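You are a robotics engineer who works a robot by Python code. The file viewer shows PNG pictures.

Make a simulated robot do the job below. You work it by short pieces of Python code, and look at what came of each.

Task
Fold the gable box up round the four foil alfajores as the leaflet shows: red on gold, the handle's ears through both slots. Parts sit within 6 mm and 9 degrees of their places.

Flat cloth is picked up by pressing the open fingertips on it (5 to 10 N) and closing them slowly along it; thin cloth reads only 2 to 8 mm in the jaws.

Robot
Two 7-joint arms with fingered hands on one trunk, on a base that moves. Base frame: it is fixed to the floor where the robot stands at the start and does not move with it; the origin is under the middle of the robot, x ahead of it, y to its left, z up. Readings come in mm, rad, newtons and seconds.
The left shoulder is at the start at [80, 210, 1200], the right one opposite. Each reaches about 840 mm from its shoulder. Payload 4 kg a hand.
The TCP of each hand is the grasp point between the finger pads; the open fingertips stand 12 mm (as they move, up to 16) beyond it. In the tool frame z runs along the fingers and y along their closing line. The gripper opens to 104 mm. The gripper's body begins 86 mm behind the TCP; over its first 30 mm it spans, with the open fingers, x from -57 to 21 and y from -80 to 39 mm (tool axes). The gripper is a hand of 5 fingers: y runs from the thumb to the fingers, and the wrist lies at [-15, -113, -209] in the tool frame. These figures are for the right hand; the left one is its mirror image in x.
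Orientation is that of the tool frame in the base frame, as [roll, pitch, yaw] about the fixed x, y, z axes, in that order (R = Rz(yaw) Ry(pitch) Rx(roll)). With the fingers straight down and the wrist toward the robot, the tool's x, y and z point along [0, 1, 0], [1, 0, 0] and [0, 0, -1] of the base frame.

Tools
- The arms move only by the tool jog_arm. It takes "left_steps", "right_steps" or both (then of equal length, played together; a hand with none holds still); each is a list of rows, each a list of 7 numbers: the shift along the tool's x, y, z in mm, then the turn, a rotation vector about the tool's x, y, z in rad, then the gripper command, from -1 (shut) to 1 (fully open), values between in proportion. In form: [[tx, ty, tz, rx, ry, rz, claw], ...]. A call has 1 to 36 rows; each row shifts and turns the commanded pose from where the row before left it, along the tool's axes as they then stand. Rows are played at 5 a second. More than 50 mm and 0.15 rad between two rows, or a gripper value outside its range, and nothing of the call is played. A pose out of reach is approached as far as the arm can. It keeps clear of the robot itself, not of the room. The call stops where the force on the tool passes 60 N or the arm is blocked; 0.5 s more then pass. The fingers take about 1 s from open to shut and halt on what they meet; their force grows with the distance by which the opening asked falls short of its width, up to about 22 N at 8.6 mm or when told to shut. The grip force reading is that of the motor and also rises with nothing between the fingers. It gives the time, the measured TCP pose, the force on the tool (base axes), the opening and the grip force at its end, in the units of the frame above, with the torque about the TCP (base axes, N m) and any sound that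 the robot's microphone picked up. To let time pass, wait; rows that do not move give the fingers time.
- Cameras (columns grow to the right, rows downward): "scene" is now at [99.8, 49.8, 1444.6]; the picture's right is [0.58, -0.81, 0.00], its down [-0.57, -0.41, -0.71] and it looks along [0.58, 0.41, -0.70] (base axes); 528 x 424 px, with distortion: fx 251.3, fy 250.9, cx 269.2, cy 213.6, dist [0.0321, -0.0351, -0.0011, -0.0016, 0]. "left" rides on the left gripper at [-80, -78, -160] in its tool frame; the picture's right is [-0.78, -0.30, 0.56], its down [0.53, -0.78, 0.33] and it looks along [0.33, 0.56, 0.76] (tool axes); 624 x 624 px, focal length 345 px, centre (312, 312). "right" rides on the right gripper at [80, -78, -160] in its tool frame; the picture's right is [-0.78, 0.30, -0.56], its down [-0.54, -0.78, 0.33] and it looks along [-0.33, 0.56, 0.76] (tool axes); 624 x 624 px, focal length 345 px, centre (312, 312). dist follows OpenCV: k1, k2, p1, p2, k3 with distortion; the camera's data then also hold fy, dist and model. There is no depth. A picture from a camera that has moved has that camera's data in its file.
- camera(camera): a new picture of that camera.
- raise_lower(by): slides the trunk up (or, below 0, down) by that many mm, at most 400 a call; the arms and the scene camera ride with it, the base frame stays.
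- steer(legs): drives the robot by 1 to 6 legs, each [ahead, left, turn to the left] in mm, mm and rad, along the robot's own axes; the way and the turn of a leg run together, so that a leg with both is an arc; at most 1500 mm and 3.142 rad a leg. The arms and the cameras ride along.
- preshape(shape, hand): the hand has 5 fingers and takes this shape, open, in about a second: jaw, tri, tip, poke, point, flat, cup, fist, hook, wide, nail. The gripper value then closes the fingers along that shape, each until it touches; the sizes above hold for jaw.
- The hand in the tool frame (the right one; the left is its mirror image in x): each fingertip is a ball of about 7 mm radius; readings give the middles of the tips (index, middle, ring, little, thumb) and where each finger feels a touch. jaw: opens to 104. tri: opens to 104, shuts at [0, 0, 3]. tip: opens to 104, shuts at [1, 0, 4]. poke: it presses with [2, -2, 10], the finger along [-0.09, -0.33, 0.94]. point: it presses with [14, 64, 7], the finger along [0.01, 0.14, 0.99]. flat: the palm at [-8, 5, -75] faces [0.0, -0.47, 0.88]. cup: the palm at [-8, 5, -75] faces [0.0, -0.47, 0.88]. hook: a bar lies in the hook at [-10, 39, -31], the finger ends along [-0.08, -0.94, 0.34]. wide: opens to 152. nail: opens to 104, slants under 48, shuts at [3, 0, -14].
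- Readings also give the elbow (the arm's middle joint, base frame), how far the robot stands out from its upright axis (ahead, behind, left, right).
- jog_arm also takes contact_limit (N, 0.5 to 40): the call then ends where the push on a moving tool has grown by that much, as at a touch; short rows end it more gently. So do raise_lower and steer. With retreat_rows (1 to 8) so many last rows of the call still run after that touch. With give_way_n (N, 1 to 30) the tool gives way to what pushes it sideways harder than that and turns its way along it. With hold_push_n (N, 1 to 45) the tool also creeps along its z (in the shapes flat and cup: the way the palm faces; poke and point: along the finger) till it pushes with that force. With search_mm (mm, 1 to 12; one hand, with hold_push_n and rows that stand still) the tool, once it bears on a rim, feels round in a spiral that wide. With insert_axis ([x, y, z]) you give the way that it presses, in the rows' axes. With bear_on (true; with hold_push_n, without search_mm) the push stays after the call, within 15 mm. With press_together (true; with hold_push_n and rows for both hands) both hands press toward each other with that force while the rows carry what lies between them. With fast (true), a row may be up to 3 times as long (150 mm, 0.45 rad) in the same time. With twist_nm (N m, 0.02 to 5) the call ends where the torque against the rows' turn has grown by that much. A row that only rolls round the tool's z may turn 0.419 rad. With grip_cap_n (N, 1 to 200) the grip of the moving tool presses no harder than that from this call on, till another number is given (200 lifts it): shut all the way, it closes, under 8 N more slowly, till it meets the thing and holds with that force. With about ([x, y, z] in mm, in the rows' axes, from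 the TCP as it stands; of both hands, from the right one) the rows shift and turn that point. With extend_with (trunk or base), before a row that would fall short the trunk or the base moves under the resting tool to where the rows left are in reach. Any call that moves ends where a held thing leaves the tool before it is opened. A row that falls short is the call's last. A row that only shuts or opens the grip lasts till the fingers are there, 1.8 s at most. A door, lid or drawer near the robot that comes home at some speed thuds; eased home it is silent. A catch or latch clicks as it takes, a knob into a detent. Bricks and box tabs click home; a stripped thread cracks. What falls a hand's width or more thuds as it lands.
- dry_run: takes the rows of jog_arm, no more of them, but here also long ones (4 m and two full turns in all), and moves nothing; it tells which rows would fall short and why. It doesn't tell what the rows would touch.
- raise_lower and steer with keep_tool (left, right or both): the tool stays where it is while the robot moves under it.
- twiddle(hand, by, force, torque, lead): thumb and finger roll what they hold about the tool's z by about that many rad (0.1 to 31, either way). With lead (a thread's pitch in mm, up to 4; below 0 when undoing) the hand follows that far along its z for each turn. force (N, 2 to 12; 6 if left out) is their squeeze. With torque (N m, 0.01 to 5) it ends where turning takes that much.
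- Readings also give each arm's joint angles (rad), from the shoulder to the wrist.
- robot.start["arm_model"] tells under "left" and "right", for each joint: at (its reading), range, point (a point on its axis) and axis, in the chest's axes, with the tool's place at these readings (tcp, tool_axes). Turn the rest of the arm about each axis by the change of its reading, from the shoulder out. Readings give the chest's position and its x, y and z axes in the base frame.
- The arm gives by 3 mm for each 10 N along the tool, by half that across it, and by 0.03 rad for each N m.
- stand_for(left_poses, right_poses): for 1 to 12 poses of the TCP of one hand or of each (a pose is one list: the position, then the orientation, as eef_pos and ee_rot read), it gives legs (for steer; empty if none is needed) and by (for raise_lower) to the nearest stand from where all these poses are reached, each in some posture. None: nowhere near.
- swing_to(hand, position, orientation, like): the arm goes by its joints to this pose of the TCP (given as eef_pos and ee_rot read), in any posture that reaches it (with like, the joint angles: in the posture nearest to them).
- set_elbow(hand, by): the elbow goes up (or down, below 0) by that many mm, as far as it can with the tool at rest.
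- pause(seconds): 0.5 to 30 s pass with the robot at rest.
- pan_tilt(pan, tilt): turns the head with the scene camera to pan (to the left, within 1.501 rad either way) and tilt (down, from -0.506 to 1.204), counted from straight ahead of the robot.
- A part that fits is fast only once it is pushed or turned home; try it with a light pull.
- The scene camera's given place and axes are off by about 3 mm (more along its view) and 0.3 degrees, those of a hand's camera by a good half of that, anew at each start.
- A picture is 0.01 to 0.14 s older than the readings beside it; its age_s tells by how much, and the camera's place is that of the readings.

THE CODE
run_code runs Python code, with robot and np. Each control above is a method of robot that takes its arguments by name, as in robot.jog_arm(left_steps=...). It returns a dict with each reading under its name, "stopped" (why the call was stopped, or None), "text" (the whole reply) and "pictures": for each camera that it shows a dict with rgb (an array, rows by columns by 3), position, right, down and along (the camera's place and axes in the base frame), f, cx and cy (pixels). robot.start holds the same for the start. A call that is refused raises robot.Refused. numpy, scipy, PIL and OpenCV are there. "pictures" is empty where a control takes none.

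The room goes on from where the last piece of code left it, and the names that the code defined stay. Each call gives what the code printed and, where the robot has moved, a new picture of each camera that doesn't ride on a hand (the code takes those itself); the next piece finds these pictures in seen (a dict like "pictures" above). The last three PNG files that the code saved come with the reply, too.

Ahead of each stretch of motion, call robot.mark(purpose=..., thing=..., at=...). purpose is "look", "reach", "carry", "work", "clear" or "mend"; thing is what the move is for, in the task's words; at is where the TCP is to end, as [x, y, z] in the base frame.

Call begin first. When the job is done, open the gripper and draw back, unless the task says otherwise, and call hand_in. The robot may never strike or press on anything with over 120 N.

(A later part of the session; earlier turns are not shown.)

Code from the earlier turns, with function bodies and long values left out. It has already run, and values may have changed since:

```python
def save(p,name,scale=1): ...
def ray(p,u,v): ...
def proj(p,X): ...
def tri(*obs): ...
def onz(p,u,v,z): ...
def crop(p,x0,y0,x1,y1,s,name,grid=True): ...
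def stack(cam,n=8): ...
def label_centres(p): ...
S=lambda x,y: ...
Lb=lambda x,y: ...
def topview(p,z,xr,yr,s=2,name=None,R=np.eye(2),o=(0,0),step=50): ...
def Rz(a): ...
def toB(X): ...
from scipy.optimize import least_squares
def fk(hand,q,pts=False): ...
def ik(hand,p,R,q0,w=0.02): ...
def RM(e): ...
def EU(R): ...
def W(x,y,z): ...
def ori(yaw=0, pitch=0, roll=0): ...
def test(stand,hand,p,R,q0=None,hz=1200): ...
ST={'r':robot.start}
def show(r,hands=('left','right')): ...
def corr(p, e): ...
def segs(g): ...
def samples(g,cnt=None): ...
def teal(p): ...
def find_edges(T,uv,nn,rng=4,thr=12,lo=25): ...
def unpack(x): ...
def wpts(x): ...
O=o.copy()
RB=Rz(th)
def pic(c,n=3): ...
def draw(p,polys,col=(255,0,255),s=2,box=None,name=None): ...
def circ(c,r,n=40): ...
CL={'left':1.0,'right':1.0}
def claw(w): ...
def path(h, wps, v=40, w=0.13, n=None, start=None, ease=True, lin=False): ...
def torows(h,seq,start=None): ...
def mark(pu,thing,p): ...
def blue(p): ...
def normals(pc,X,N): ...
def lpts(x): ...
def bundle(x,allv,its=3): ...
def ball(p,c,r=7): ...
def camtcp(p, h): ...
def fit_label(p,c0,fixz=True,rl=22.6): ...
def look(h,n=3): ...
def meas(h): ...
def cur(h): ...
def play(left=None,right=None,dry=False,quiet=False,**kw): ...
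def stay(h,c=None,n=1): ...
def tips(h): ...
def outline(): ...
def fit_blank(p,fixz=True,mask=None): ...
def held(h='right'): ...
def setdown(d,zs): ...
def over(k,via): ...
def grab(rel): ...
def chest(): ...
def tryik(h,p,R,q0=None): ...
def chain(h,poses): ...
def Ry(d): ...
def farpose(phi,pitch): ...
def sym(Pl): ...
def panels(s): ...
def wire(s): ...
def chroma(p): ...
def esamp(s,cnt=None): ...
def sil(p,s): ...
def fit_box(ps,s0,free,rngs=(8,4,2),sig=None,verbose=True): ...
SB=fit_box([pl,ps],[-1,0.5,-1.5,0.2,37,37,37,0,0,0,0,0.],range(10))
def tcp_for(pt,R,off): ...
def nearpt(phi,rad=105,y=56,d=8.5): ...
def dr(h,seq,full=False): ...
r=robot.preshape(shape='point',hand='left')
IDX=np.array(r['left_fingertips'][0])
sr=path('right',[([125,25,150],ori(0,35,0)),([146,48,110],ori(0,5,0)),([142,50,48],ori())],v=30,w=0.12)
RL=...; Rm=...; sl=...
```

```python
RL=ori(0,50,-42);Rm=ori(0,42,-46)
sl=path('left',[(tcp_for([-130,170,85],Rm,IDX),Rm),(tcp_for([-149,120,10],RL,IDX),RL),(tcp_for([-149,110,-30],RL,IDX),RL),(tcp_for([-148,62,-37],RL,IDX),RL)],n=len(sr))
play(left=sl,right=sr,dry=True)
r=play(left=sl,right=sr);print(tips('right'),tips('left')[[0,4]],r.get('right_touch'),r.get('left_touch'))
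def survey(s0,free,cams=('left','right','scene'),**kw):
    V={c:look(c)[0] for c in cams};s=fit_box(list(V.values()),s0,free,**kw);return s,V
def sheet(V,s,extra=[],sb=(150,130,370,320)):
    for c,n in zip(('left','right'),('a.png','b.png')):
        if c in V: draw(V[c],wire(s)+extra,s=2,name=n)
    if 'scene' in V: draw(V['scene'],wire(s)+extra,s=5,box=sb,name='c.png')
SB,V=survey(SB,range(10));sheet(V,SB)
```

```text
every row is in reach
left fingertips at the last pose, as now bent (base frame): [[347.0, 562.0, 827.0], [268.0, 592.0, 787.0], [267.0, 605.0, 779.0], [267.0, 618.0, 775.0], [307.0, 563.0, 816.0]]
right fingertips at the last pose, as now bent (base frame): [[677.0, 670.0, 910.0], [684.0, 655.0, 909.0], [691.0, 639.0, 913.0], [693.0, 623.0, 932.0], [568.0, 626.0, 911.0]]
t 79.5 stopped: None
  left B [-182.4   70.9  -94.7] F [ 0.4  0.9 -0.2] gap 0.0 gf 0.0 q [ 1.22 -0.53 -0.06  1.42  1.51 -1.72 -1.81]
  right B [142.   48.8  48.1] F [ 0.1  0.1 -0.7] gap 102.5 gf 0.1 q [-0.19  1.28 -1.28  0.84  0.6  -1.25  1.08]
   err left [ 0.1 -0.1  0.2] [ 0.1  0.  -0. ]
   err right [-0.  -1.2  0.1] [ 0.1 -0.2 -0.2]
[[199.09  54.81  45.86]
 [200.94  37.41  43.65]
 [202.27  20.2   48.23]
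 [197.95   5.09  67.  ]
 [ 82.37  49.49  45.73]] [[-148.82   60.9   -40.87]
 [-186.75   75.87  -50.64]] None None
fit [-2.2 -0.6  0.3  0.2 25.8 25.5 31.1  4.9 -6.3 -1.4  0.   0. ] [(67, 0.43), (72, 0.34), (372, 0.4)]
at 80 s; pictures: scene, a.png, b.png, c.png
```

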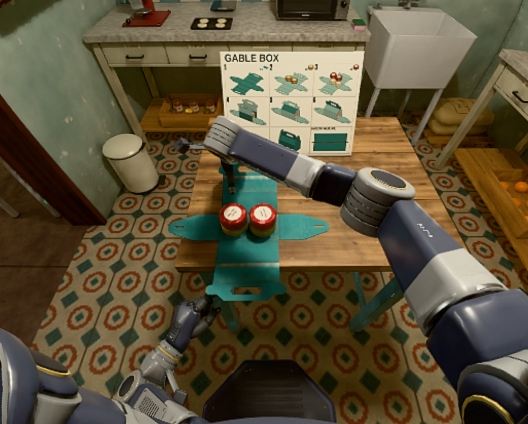

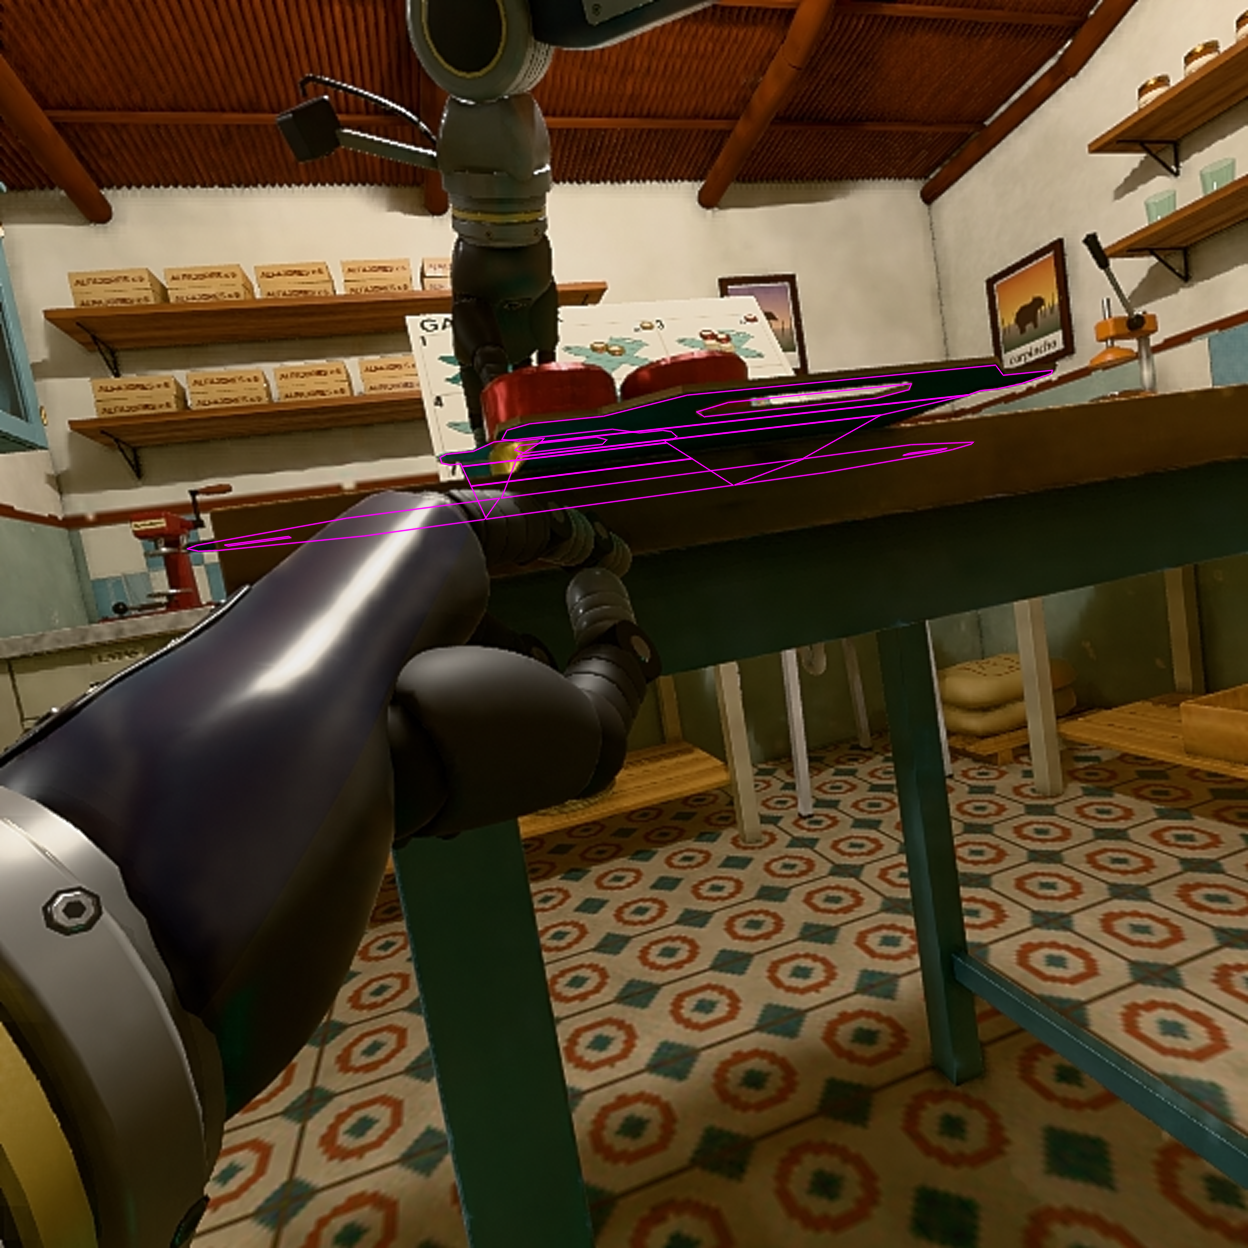

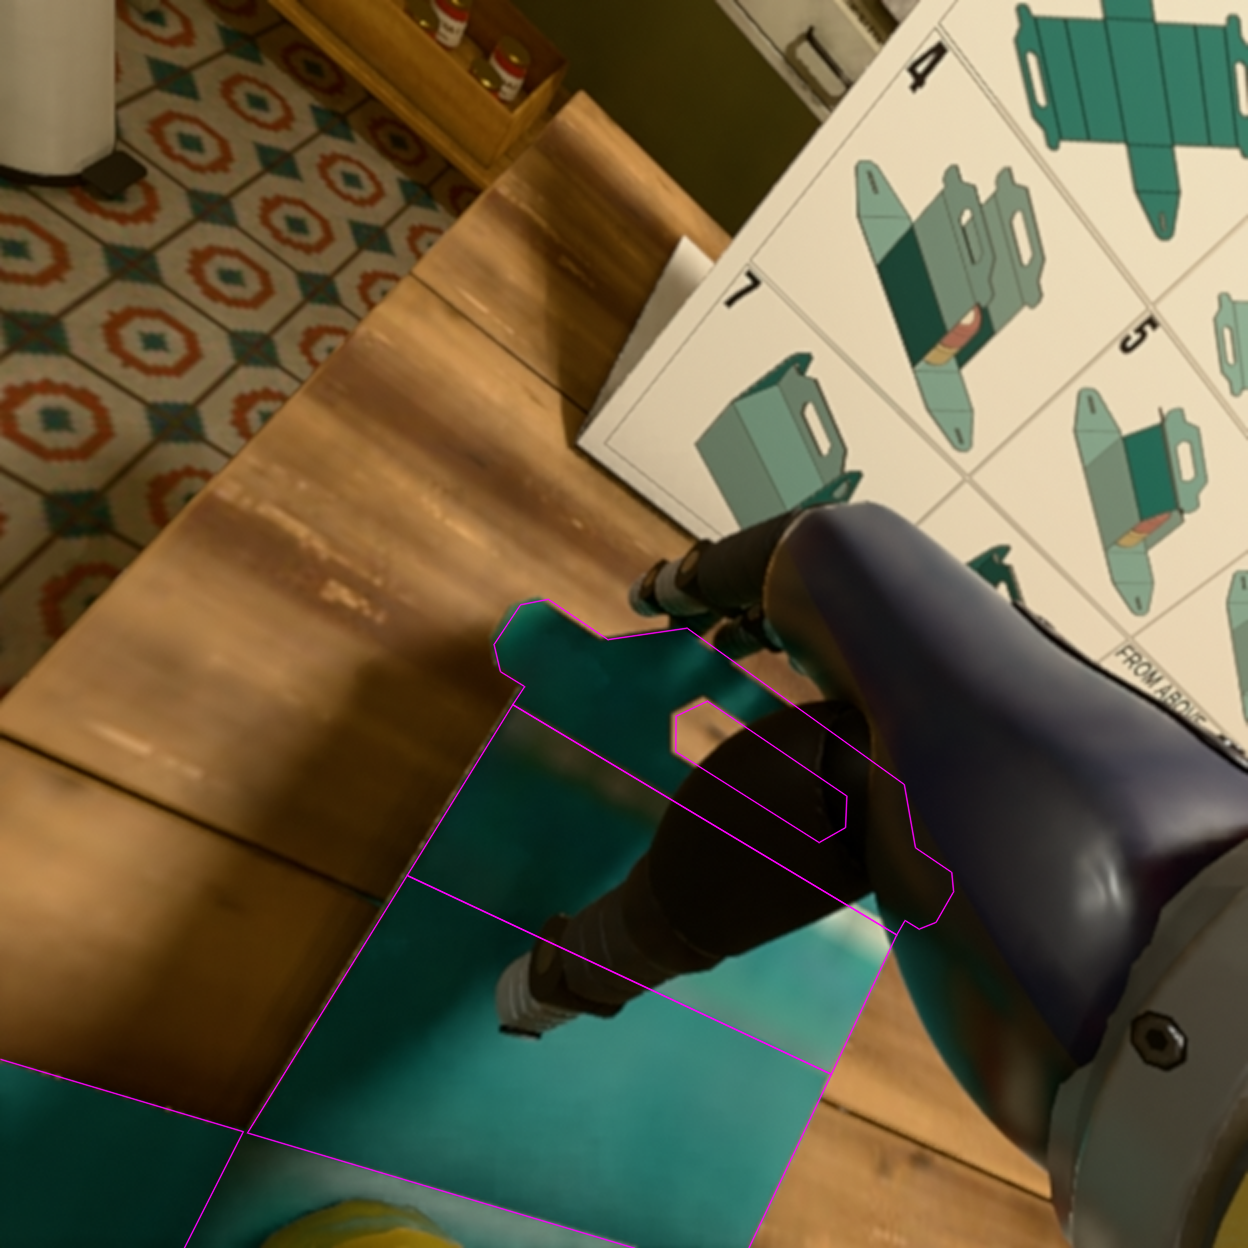

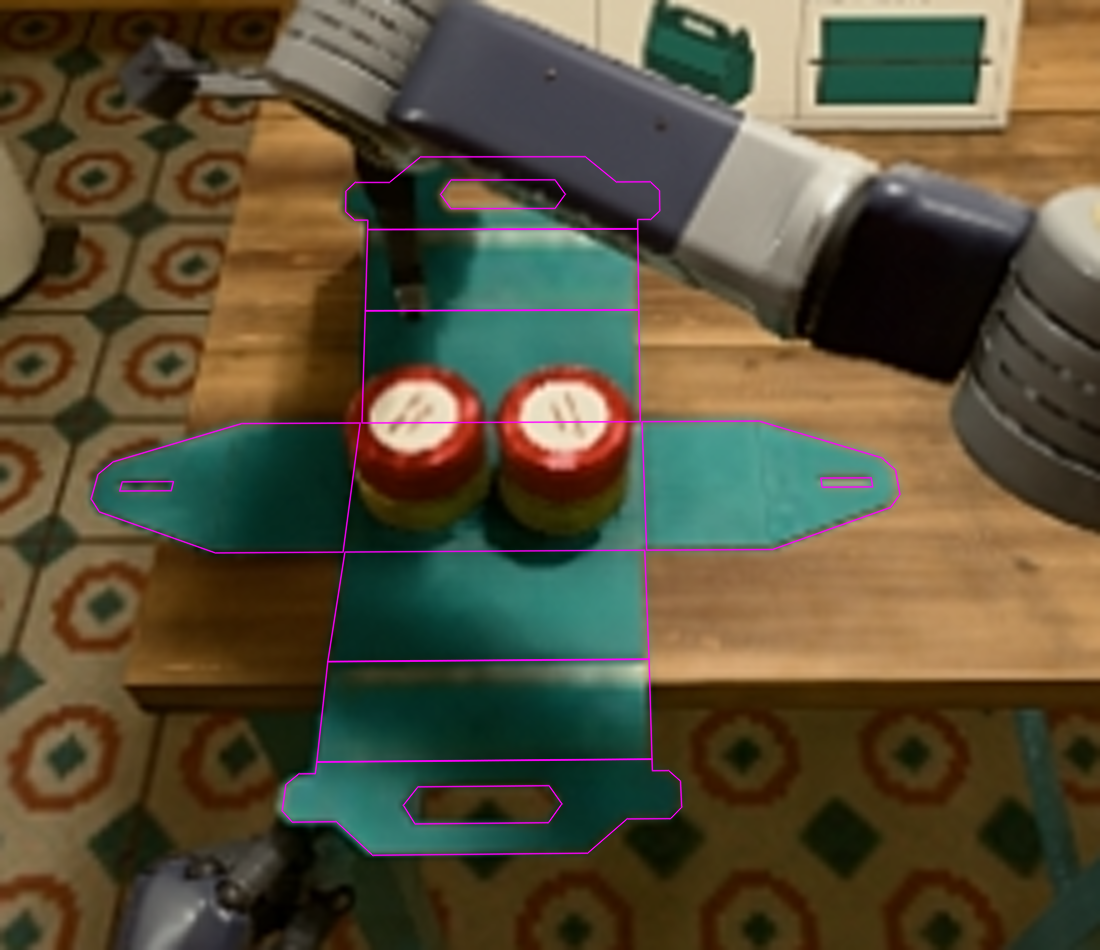

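```python
MID=np.array([-11.1,59.3,4.5])
def fartip(phi,depth=25,y=38):
    f=np.radians(phi);return np.array([40.5+158*np.cos(f)+7,y,-3+158*np.sin(f)-depth])
def nearpt(phi,rad=105,y=62,d=8.5): 
    f=np.radians(phi);return np.array([-43.2-rad*np.cos(f)-d*np.sin(f),y,-3+rad*np.sin(f)-d*np.cos(f)])
fr=[26.5,28,31,35,39,43,47,51,55,59,62,63]
fn=[-11,-8,-4,0,5,10,16,22,28,34,38,40]
sr=[(tcp_for(fartip(f),ori(),MID),ori(),1.0) for f in fr]
sl=[(tcp_for(nearpt(f),RL,IDX),RL,1.0) for f in fn]
play(left=sl,right=sr,dry=True)
mark('work','long walls of the gable box',[-10,49,150])
r=play(left=sl,right=sr);print(tips('right'),tips('left')[[0,4]],r.get('right_touch'),r.get('left_touch'))
s0=np.array([-1,0.5,-1,0.3,55,68,72,36,46,46,0,0.])
SB,V=survey(s0,range(10),rngs=(14,8,4,2));sheet(V,SB)
```

```text
every row is in reach
left fingertips at the last pose, as now bent (base frame): [[365.0, 566.0, 919.0], [284.0, 599.0, 882.0], [282.0, 613.0, 876.0], [283.0, 625.0, 872.0], [324.0, 569.0, 908.0]]
right fingertips at the last pose, as now bent (base frame): [[600.0, 643.0, 979.0], [607.0, 627.0, 978.0], [613.0, 612.0, 982.0], [616.0, 595.0, 1001.0], [492.0, 599.0, 980.0]]
t 82.4 stopped: None
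  left B [-163.    69.9   -0.6] F [ 0.   0.4 -1.3] gap 95.9 gf 0.0 q [ 1.21 -0.65 -0.13  1.79  1.53 -1.67 -1.55]
  right B [ 60.6  47.8 116.4] F [0.2 0.2 1. ] gap 103.1 gf 0.1 q [-0.1   1.31 -1.25  1.26  0.6  -1.58  1.22]
  left_touch [[-10.4, 69.3, -2.5], None, None, None, None]
   err left [ 0.6 -1.1 -0.7] [ 0.1  0.  -0. ]
   err right [ 0.7 -1.3 -0.8] [ 0.1 -0.2 -0.2]
[[119.94  53.32 114.36]
 [119.59  36.43 111.95]
 [120.92  19.22 116.53]
 [116.6    4.11 135.3 ]
 [  0.12  47.32 114.43]] [[-128.95   60.16   53.  ]
 [-167.31   74.89   43.46]] None [[-10.4, 69.3, -2.5], None, None, None, None]
fit [-8.3 -1.2  1.2  0.4 72.4 52.8 66.5 40.9 42.4 42.8  0.   0. ] [(121, 0.45), (140, 0.42), (315, 0.23)]
at 82 s; pictures: scene, a.png, b.png, c.png
```

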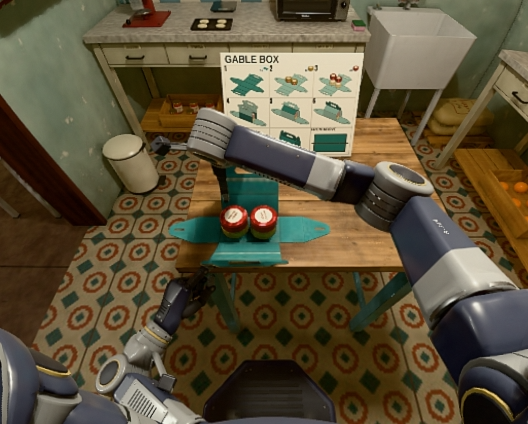

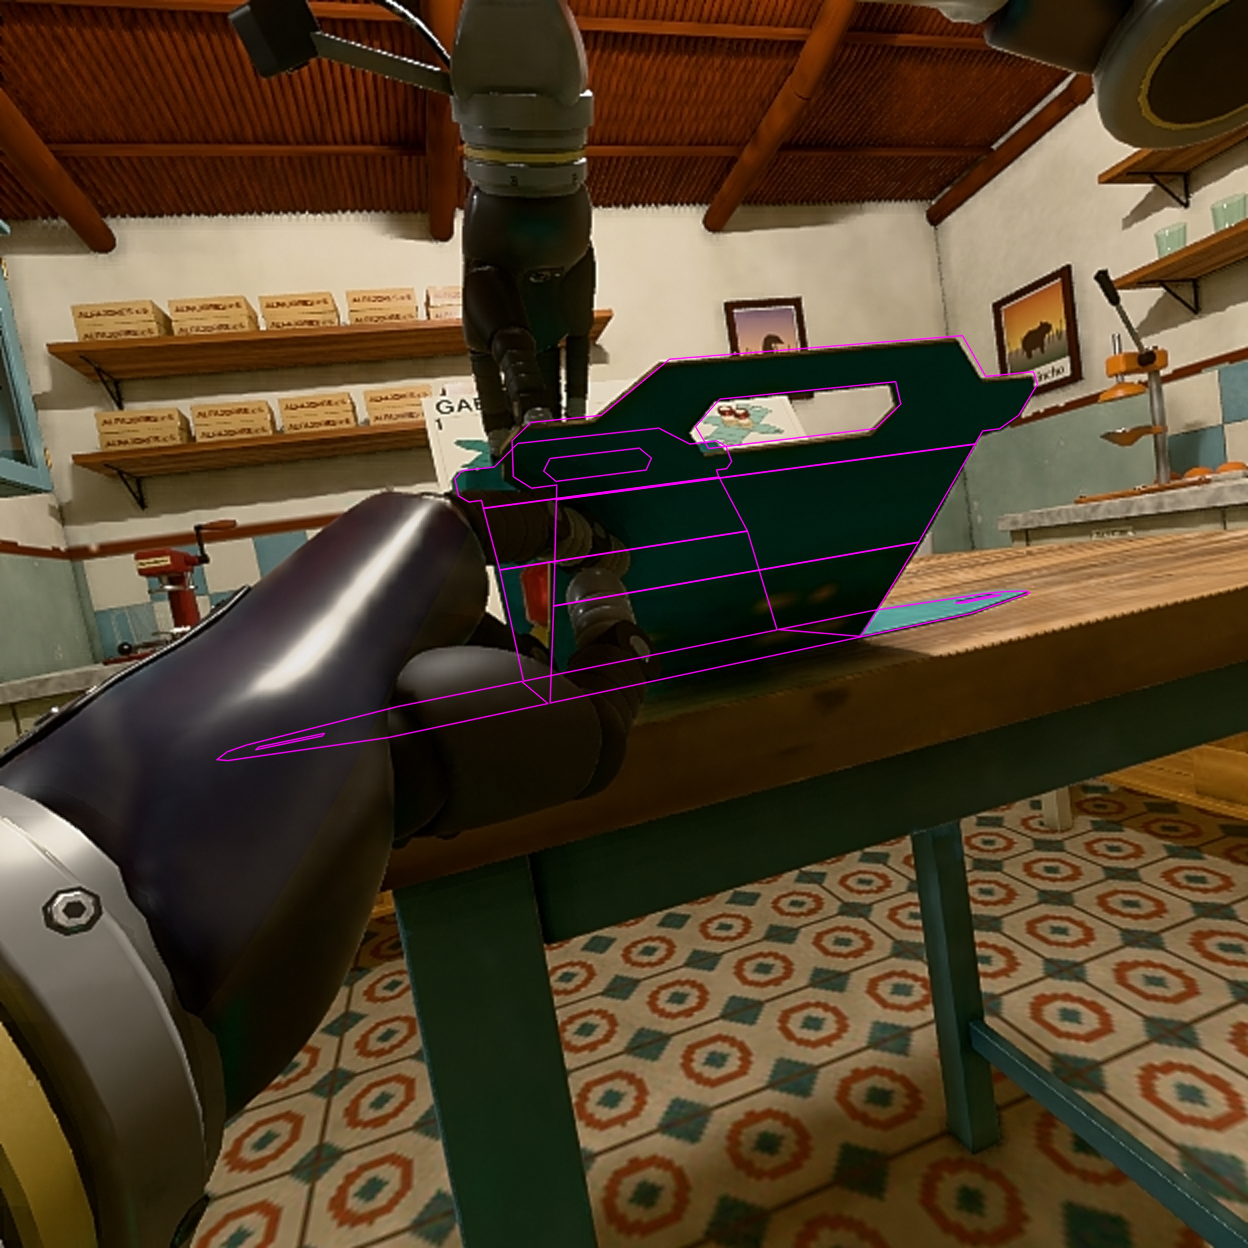

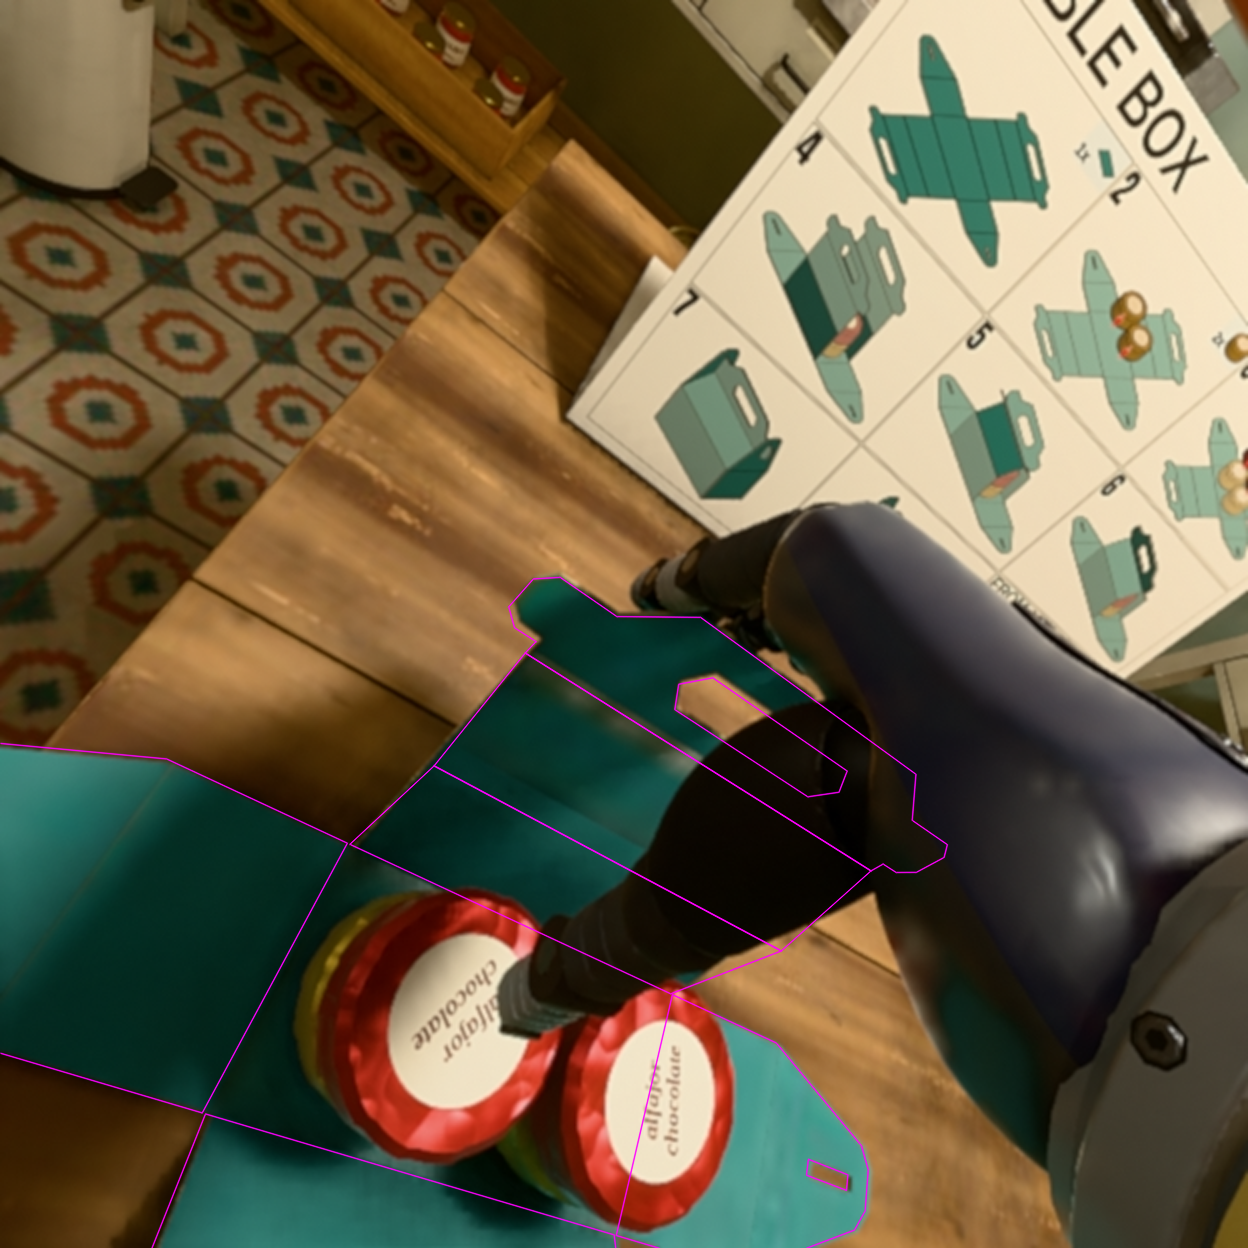

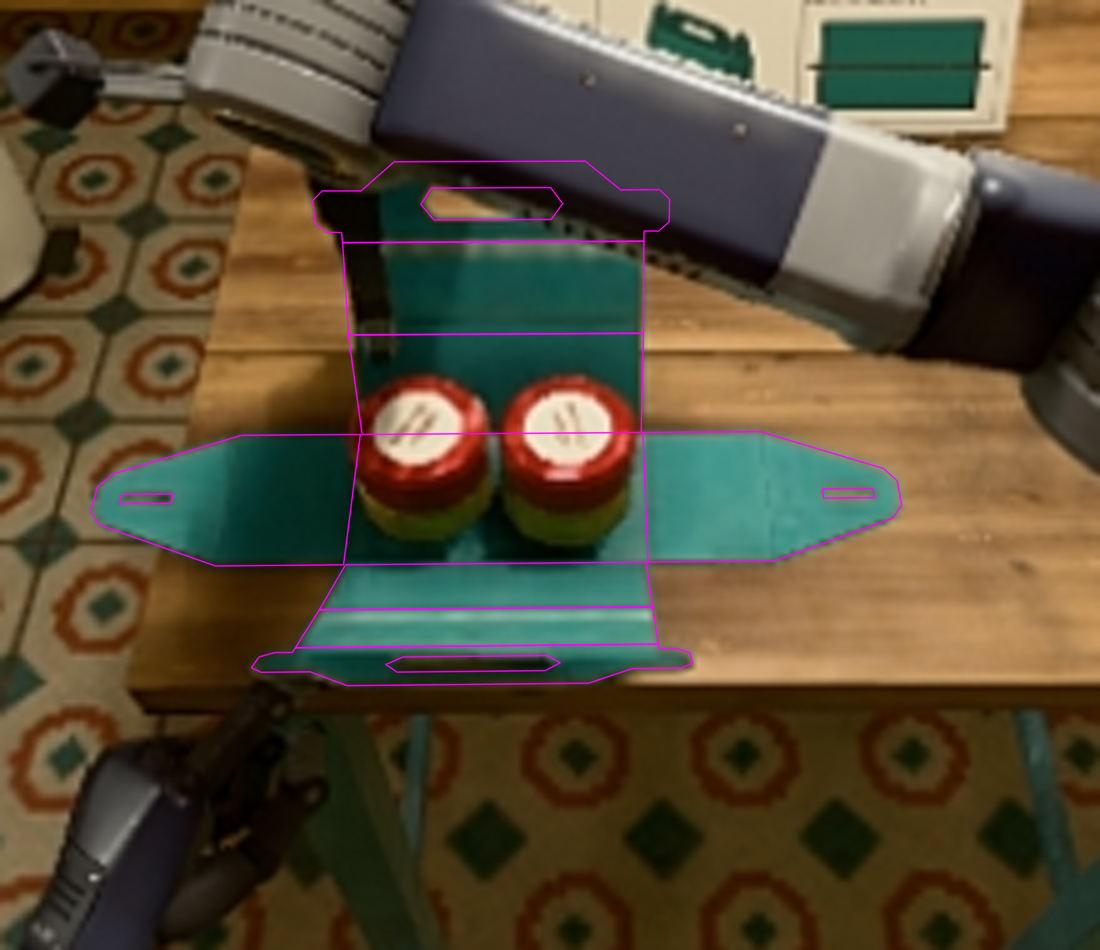

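```python
def fit_box(ps,s0,free,rngs=(8,4,2),sig=None,verbose=True,rel=3.0,percam=True):
    s=np.array(s0,float);cnt=esamp(s)[4];Cs=[chroma(p) for p in ps];s00=s.copy();free=list(free);nf=len(free)
    sg=np.array([5,5,0.5,3]+[15]*8,float) if sig is None else np.array(sig,float)
    D=np.zeros((len(ps),3))
    for rng in rngs:
        X,T,N,K,_=esamp(s,cnt);obs=[]
        for p,Cc,d in zip(ps,Cs,D):
            Xw=O+(X+d)@RB.T;uv=proj(p,Xw);tv=proj(p,Xw+T@RB.T)-uv;nv=proj(p,Xw+N@RB.T)-uv
            nn=np.c_[-tv[:,1],tv[:,0]];nn/=np.linalg.norm(nn,axis=1)[:,None]+1e-9;nn*=np.sign((nn*nv).sum(1))[:,None]
            m=sil(p,np.r_[s[:3]+d,s[3:]]);q=np.clip((uv+2.2*nn).round().astype(int),0,[m.shape[1]-1,m.shape[0]-1]);vis=(m[q[:,1],q[:,0]]==0)&((Xw-p['position'])@p['along']>30)
            e=uv.copy();ok=np.zeros(len(uv),bool)
            if vis.any(): e[vis],ok[vis]=find_edges(Cc,uv[vis],nn[vis],rng*(0.5 if 'dist' in p and rng>4 else 1),thr=10,lo=22)
            obs.append((e,nn,ok))
        def res(v,parts=False):
            t=s.copy();t[free]=v[:nf];dd=v[nf:].reshape(-1,3);Xb=esamp(t,cnt)[0]
            R=[((proj(p,O+(Xb[ok]+d)@RB.T)-e[ok])*nn[ok]).sum(1) for p,(e,nn,ok),d in zip(ps,obs,dd)]
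            if parts: return R
            u=t-s00;pri=np.r_[u[free]/sg[free],np.diff(u[4:7])/rel,np.diff(u[7:10])/rel,dd.ravel()/(1.2 if percam else .05)]
            rr=np.concatenate(R);rr=np.sign(rr)*0.7*np.sqrt(np.log1p((rr/0.7)**2))
            return np.r_[rr,pri]
        o=least_squares(res,np.r_[s[free],D.ravel()]);s[free]=o.x[:nf];D=o.x[nf:].reshape(-1,3)
    if verbose: print('fit',s.round(1),[(len(r),round(float(np.median(abs(r))),2)) for r in res(o.x,True)],'cam shifts',D.round(1).tolist())
    ST['D']=D
    return s
SB=fit_box(list(V.values()),[-8,-1,0,0.4,62,64,64,41,42,42,0,0.],range(10))
Pn=panels(SB);print('far edge',Pn['Fh'][7],'near edge',Pn['Nh'][7])
BX=-8.0
def fartip(phi,depth=22,y=40):
    f=np.radians(phi);return np.array([BX+42.2+158*np.cos(f)+8,y,-3+158*np.sin(f)-depth])
def nearpt(phi,rad=105,y=60,d=8.5): 
    f=np.radians(phi);return np.array([BX-42.2-rad*np.cos(f)-d*np.sin(f),y,-3+rad*np.sin(f)-d*np.cos(f)])
print(tips('right')[1],fartip(61,25),tips('left')[0],nearpt(43,100))
fr=np.r_[np.linspace(63,88,9),[88]*7];pt=np.r_[np.linspace(-2,-19,9),[-19]*7];dp=np.r_[np.linspace(24,20,9),[20]*7]
fn=np.linspace(45,92,16);rad=np.linspace(100,104,16)
sr=[(tcp_for(fartip(f,d),ori(0,p,0),MID),ori(0,p,0),1.0) for f,p,d in zip(fr,pt,dp)]
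sl=[(tcp_for(nearpt(f,r_),RL,IDX),RL,1.0) for f,r_ in zip(fn,rad)]
play(left=sl,right=sr,dry=True)
for (p,R,c),f in zip(sr,fn):
    t=p+RB.T@R@np.array([0,-60,2.5]);print(round(f),t.round(),'thumb radius from near crease',round(np.hypot(t[0]-(BX-42.2),t[2]+3)),'angle',round(np.degrees(np.arctan2(t[2]+3,-(t[0]-(BX-42.2))))))
```

```text
fit [-6.9 -1.6  0.1  0.3 62.9 66.5 68.4 39.5 41.7 45.1  0.   0. ] [(160, 0.22), (147, 0.25), (338, 0.31)] cam shifts [[1.7, 0.6, 0.3], [-1.5, -1.6, 0.5], [-0.2, 1.0, -0.4]]
far edge [100.3  47.1 143.6] near edge [-167.07   45.58  104.99]
[119.59  36.43 111.95] [118.8   40.   110.19] [-128.95   60.16   53.  ] [-129.13   60.     58.98]
every row is in reach
left fingertips at the last pose, as now bent (base frame): [[435.0, 590.0, 962.0], [354.0, 621.0, 926.0], [352.0, 636.0, 920.0], [353.0, 647.0, 916.0], [394.0, 592.0, 952.0]]
right fingertips at the last pose, as now bent (base frame): [[533.0, 622.0, 1001.0], [539.0, 606.0, 1000.0], [546.0, 591.0, 1004.0], [555.0, 577.0, 1023.0], [429.0, 580.0, 1041.0]]
45 [ -5.  51. 120.] thumb radius from near crease 131 angle 110
48 [-13.  51. 129.] thumb radius from near crease 137 angle 106
51 [-20.  51. 137.] thumb radius from near crease 143 angle 102
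54 [-28.  51. 144.] thumb radius from near crease 149 angle 99
58 [-35.  51. 152.] thumb radius from near crease 155 angle 96
61 [-43.  51. 158.] thumb radius from near crease 162 angle 93
64 [-50.  51. 165.] thumb radius from near crease 168 angle 90
67 [-57.  51. 170.] thumb radius from near crease 174 angle 88
70 [-64.  51. 176.] thumb radius from near crease 179 angle 85
73 [-64.  51. 176.] thumb radius from near crease 179 angle 85
76 [-64.  51. 176.] thumb radius from near crease 179 angle 85
79 [-64.  51. 176.] thumb radius from near crease 179 angle 85
83 [-64.  51. 176.] thumb radius from near crease 179 angle 85
86 [-64.  51. 176.] thumb radius from near crease 179 angle 85
89 [-64.  51. 176.] thumb radius from near crease 179 angle 85
92 [-64.  51. 176.] thumb radius from near crease 179 angle 85
at 82 s; pictures: scene
```

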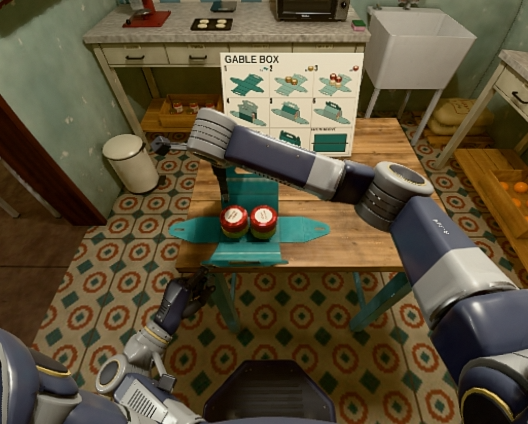

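```python
r=play(left=sl,right=sr);print(tips('right'),tips('left')[[0,4]],r.get('right_touch'),r.get('left_touch'))
s0=np.array([-7,-1.5,0,0.3,84,89,92,88,93,94,0,0.])
SB,V=survey(s0,range(10),rngs=(14,8,4,2));sheet(V,SB)
Pn=panels(SB);print('far edge',Pn['Fh'][7],'near edge',Pn['Nh'][7])
```

```text
t 86.1 stopped: None
  left B [-89.   68.4  43.1] F [ 0.2 -0.1 -0.8] gap 95.9 gf 0.0 q [ 1.25 -0.56 -0.43  1.88  1.46 -1.42 -1.34]
  right B [ -7.8  51.8 158.7] F [ 0.1 -0.1  0. ] gap 100.5 gf 0.0 q [-0.16  1.4  -1.09  1.21  0.9  -1.83  1.16]
  left_touch [[-9.7, 70.1, 5.0], None, None, None, None]
  right_touch [[6.3, 44.3, 8.1], None, None, None, None]
   err left [ 0.5 -0.6 -0.2] [ 0.1  0.  -0. ]
   err right [-0.9  0.7  0.3] [ 0.1 -0.  -0.1]
[[ 37.95  58.32 138.03]
 [ 46.42  40.5  135.08]
 [ 49.2   23.29 138.96]
 [ 51.31   8.17 158.09]
 [-65.61  51.21 176.74]] [[-56.31  58.81  98.33]
 [-93.35  73.44  87.16]] [[6.3, 44.3, 8.1], None, None, None, None] [[-9.7, 70.1, 5.0], None, None, None, None]
fit [-8.1 -0.7 -0.1  0.3 91.3 92.4 94.6 93.6 94.2 98.2  0.   0. ] [(192, 0.51), (241, 0.31), (246, 0.31)] cam shifts [[-2.1, -0.4, -0.6], [1.7, -0.6, -0.0], [0.3, 1.0, -0.1]]
far edge [ 26.93  47.55 157.48] near edge [-36.69  47.2  156.97]
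at 86 s; pictures: scene, a.png, b.png, c.png
```

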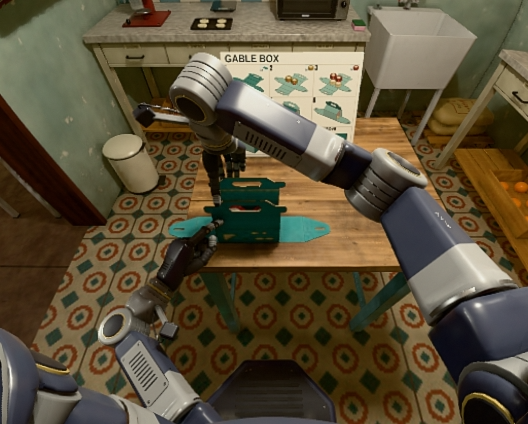

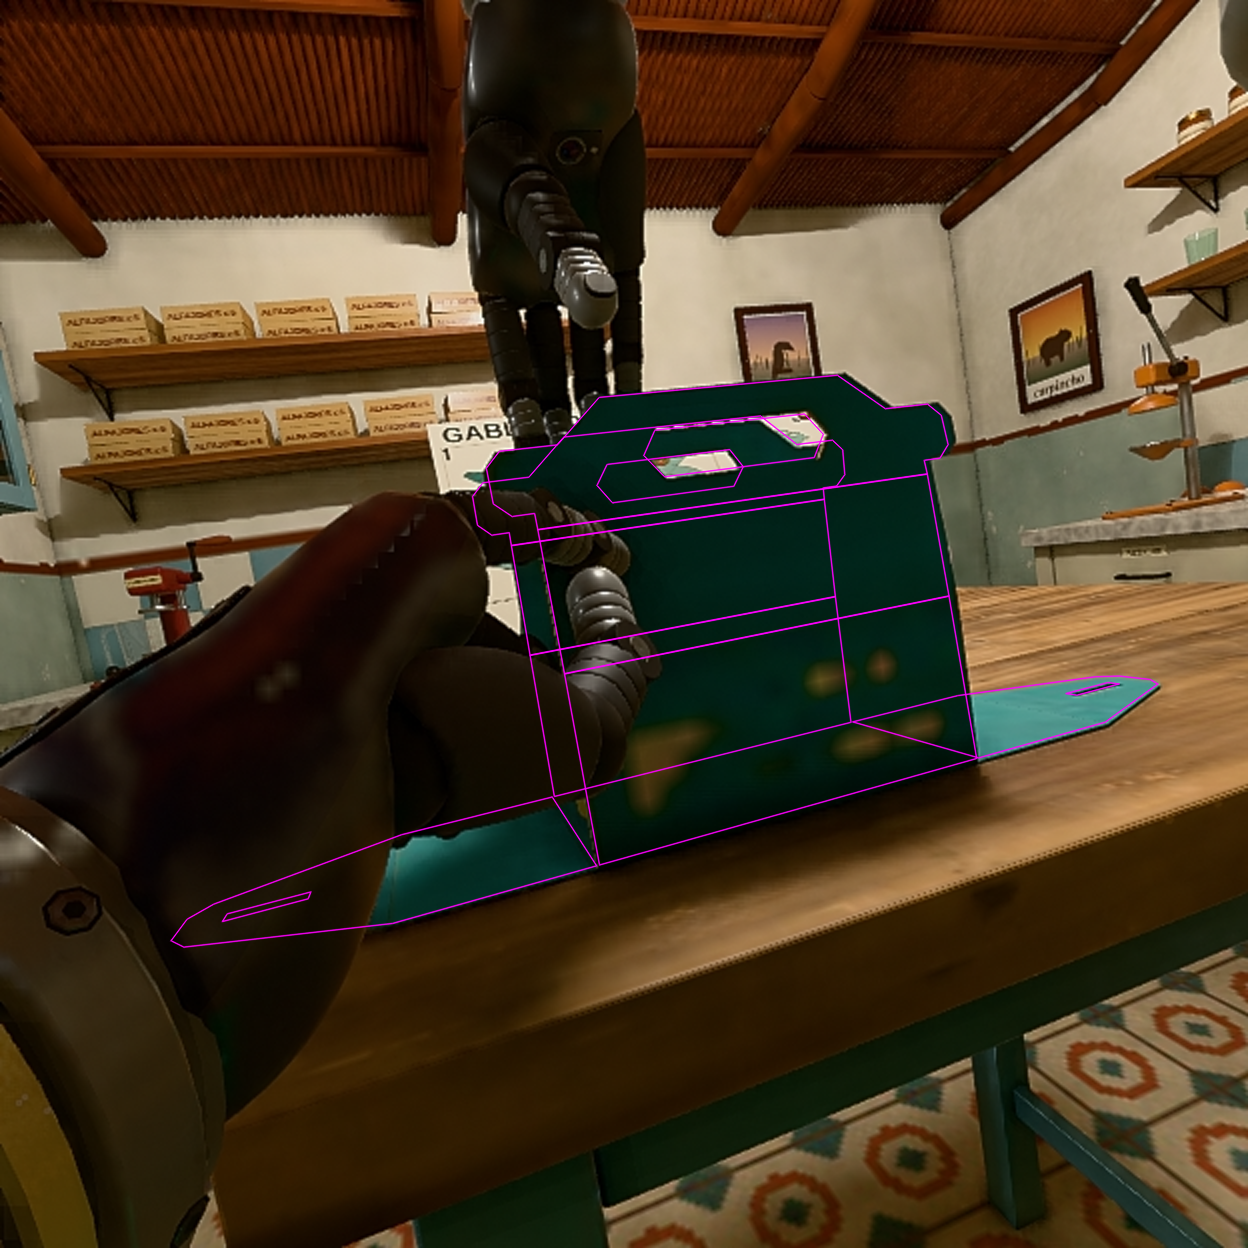

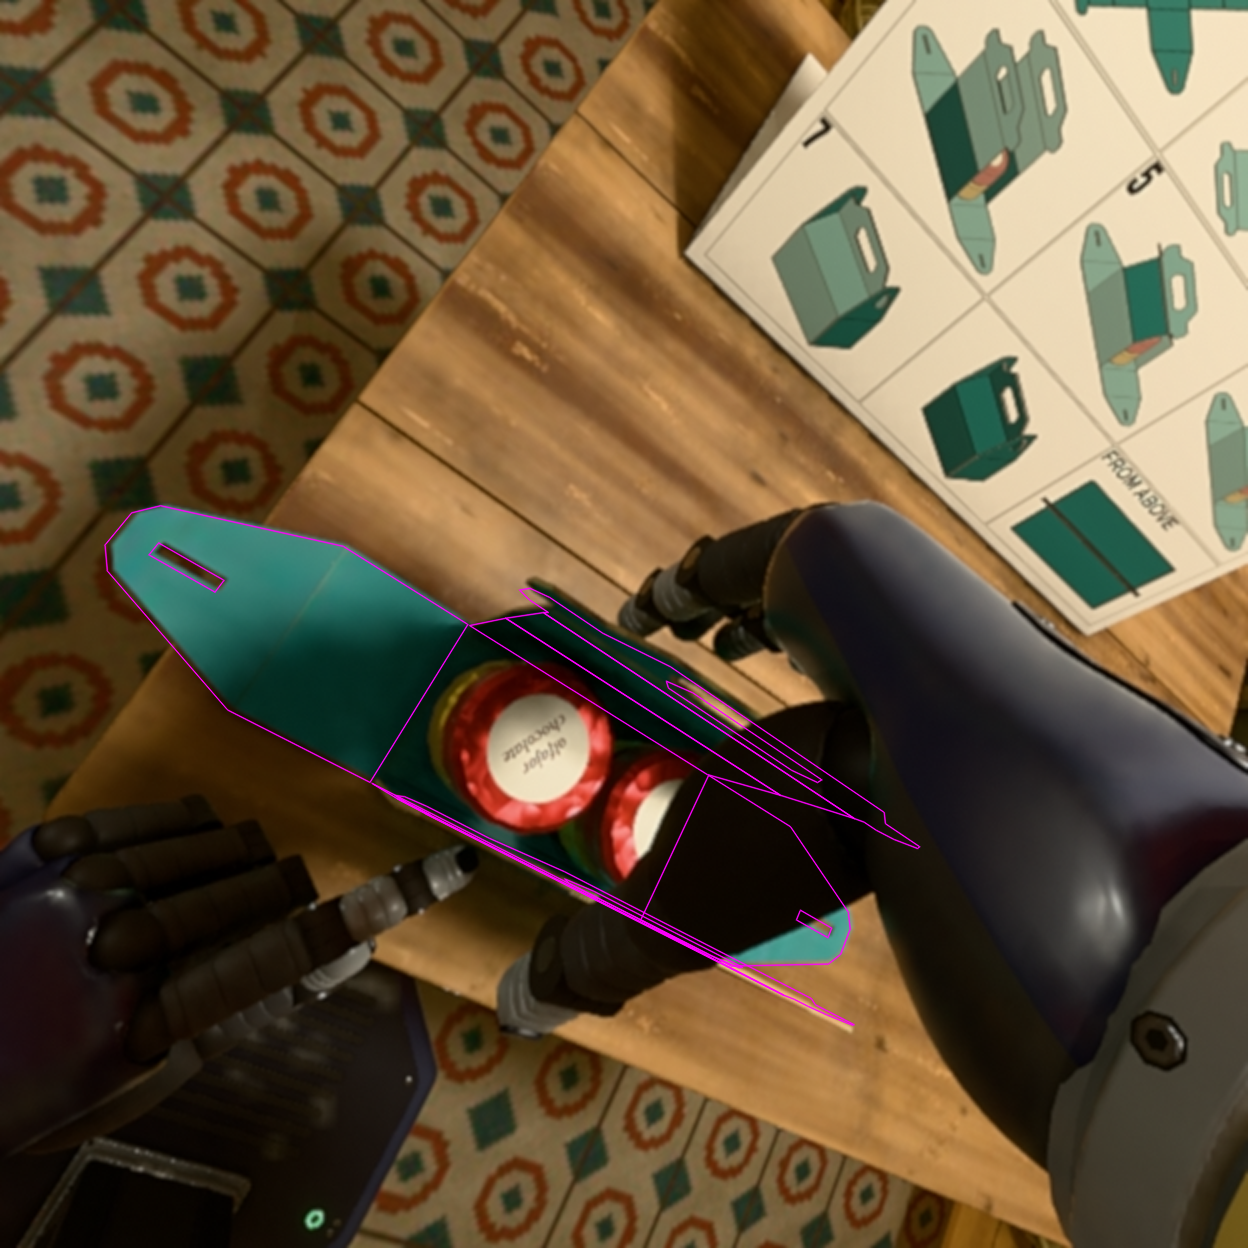

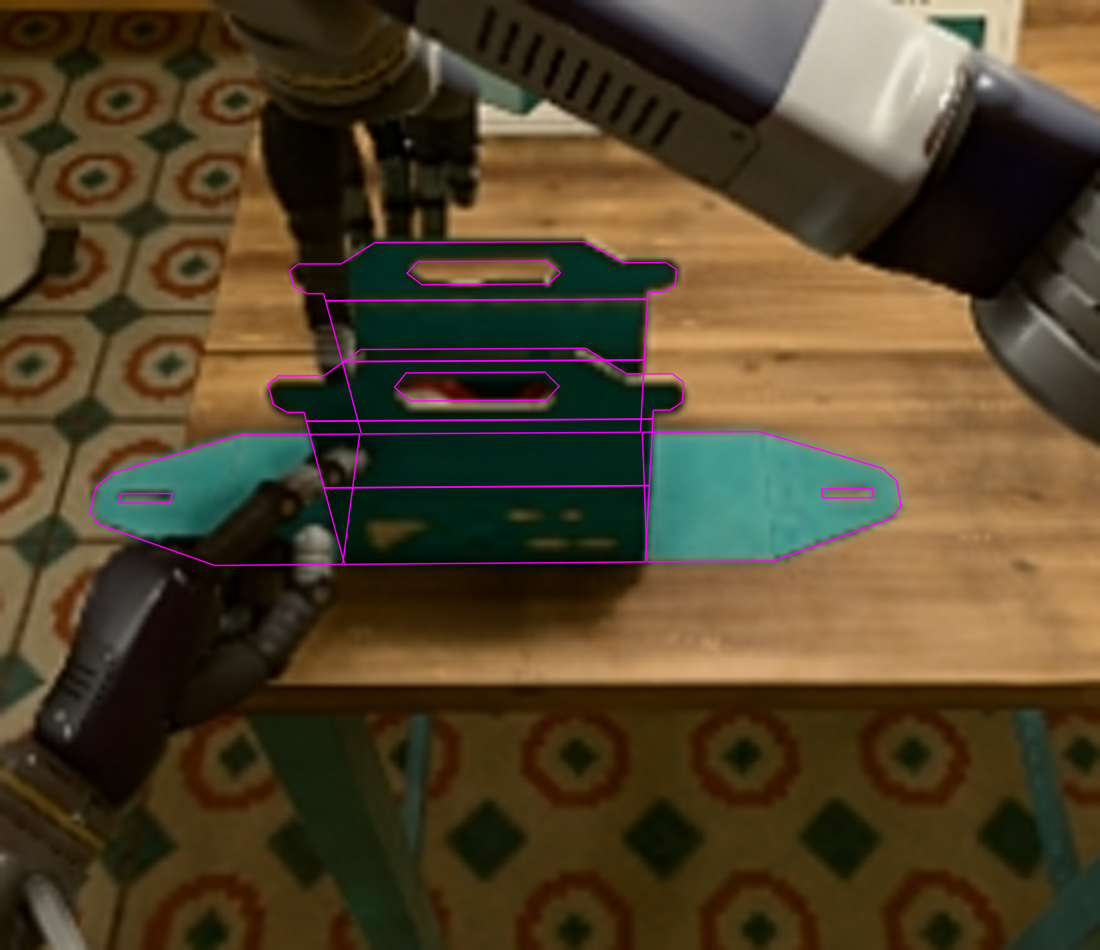

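```python
BX=-8.0;GY=51.0
p0,R0=cur('right')
seqC=[(np.array([x,GY,z]),ori(0,p,0),claw(w)) for x,z,p,w in [(-7.8,157,-17,104),(-8,152,-12.5,104),(-8.5,147,-8,100),(-8.5,142,-4,93),(-8,138,-1,85),(-7.5,136,0,79)]]
RE=ori(0,5,-65)
pl0=tips('left')[0]
sl=path('left',[(tcp_for([-78,85,102],RL,IDX),RL),(tcp_for([-70,190,92],ori(0,28,-54),IDX),ori(0,28,-54)),(tcp_for([-30,245,30],RE,IDX),RE),(tcp_for([-9,238,-24],RE,IDX),RE),(tcp_for([-9,204,-27],RE,IDX),RE)],v=30,w=0.11)
print(len(sl));play(left=stay('left',n=6)+sl,right=seqC,dry=True)
mark('work','long walls of the gable box',seqC[-1][0])
r=play(right=seqC+seqC[-1:]);print(tips('right'),r.get('right_touch'),r.get('left_touch'))
SB,V=survey(SB,range(10));sheet(V,SB)
```

```text
15
every row is in reach
left fingertips at the last pose, as now bent (base frame): [[429.0, 740.0, 837.0], [343.0, 775.0, 833.0], [338.0, 785.0, 821.0], [336.0, 793.0, 812.0], [391.0, 750.0, 848.0]]
right fingertips at the last pose, as now bent (base frame): [[529.0, 620.0, 996.0], [543.0, 607.0, 997.0], [549.0, 592.0, 1001.0], [551.0, 575.0, 1020.0], [427.0, 579.0, 998.0]]
t 88.0 stopped: None
  right B [ -7.4  50.  136.3] F [ 0.1 -0.9  0.7] gap 94.0 gf 5.1 q [-0.1   1.33 -1.27  1.49  0.64 -1.76  1.36]
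  left_touch [[-10.0, 68.8, 4.8], None, None, None, None]
  right_touch [[6.5, 34.8, -10.9], None, None, None, None]
   err right [ 0.1 -1.   0.3] [0.1 0.1 0. ]
[[ 41.    56.8  130.67]
 [ 46.61  39.41 132.75]
 [ 43.23  23.2  136.24]
 [ 42.57   7.28 152.02]
 [-52.19  50.03 133.42]] [[6.5, 34.8, -10.9], None, None, None, None] [[-10.0, 68.8, 4.8], None, None, None, None]
fit [-8.4 -1.1 -0.1  0.2 92.7 92.2 95.3 92.  93.6 96.   0.   0. ] [(185, 0.42), (195, 0.26), (203, 0.22)] cam shifts [[-0.4, -0.2, -1.4], [-0.1, -0.5, 1.2], [0.5, 0.6, 0.2]]
at 88 s; pictures: scene, a.png, b.png, c.png
```

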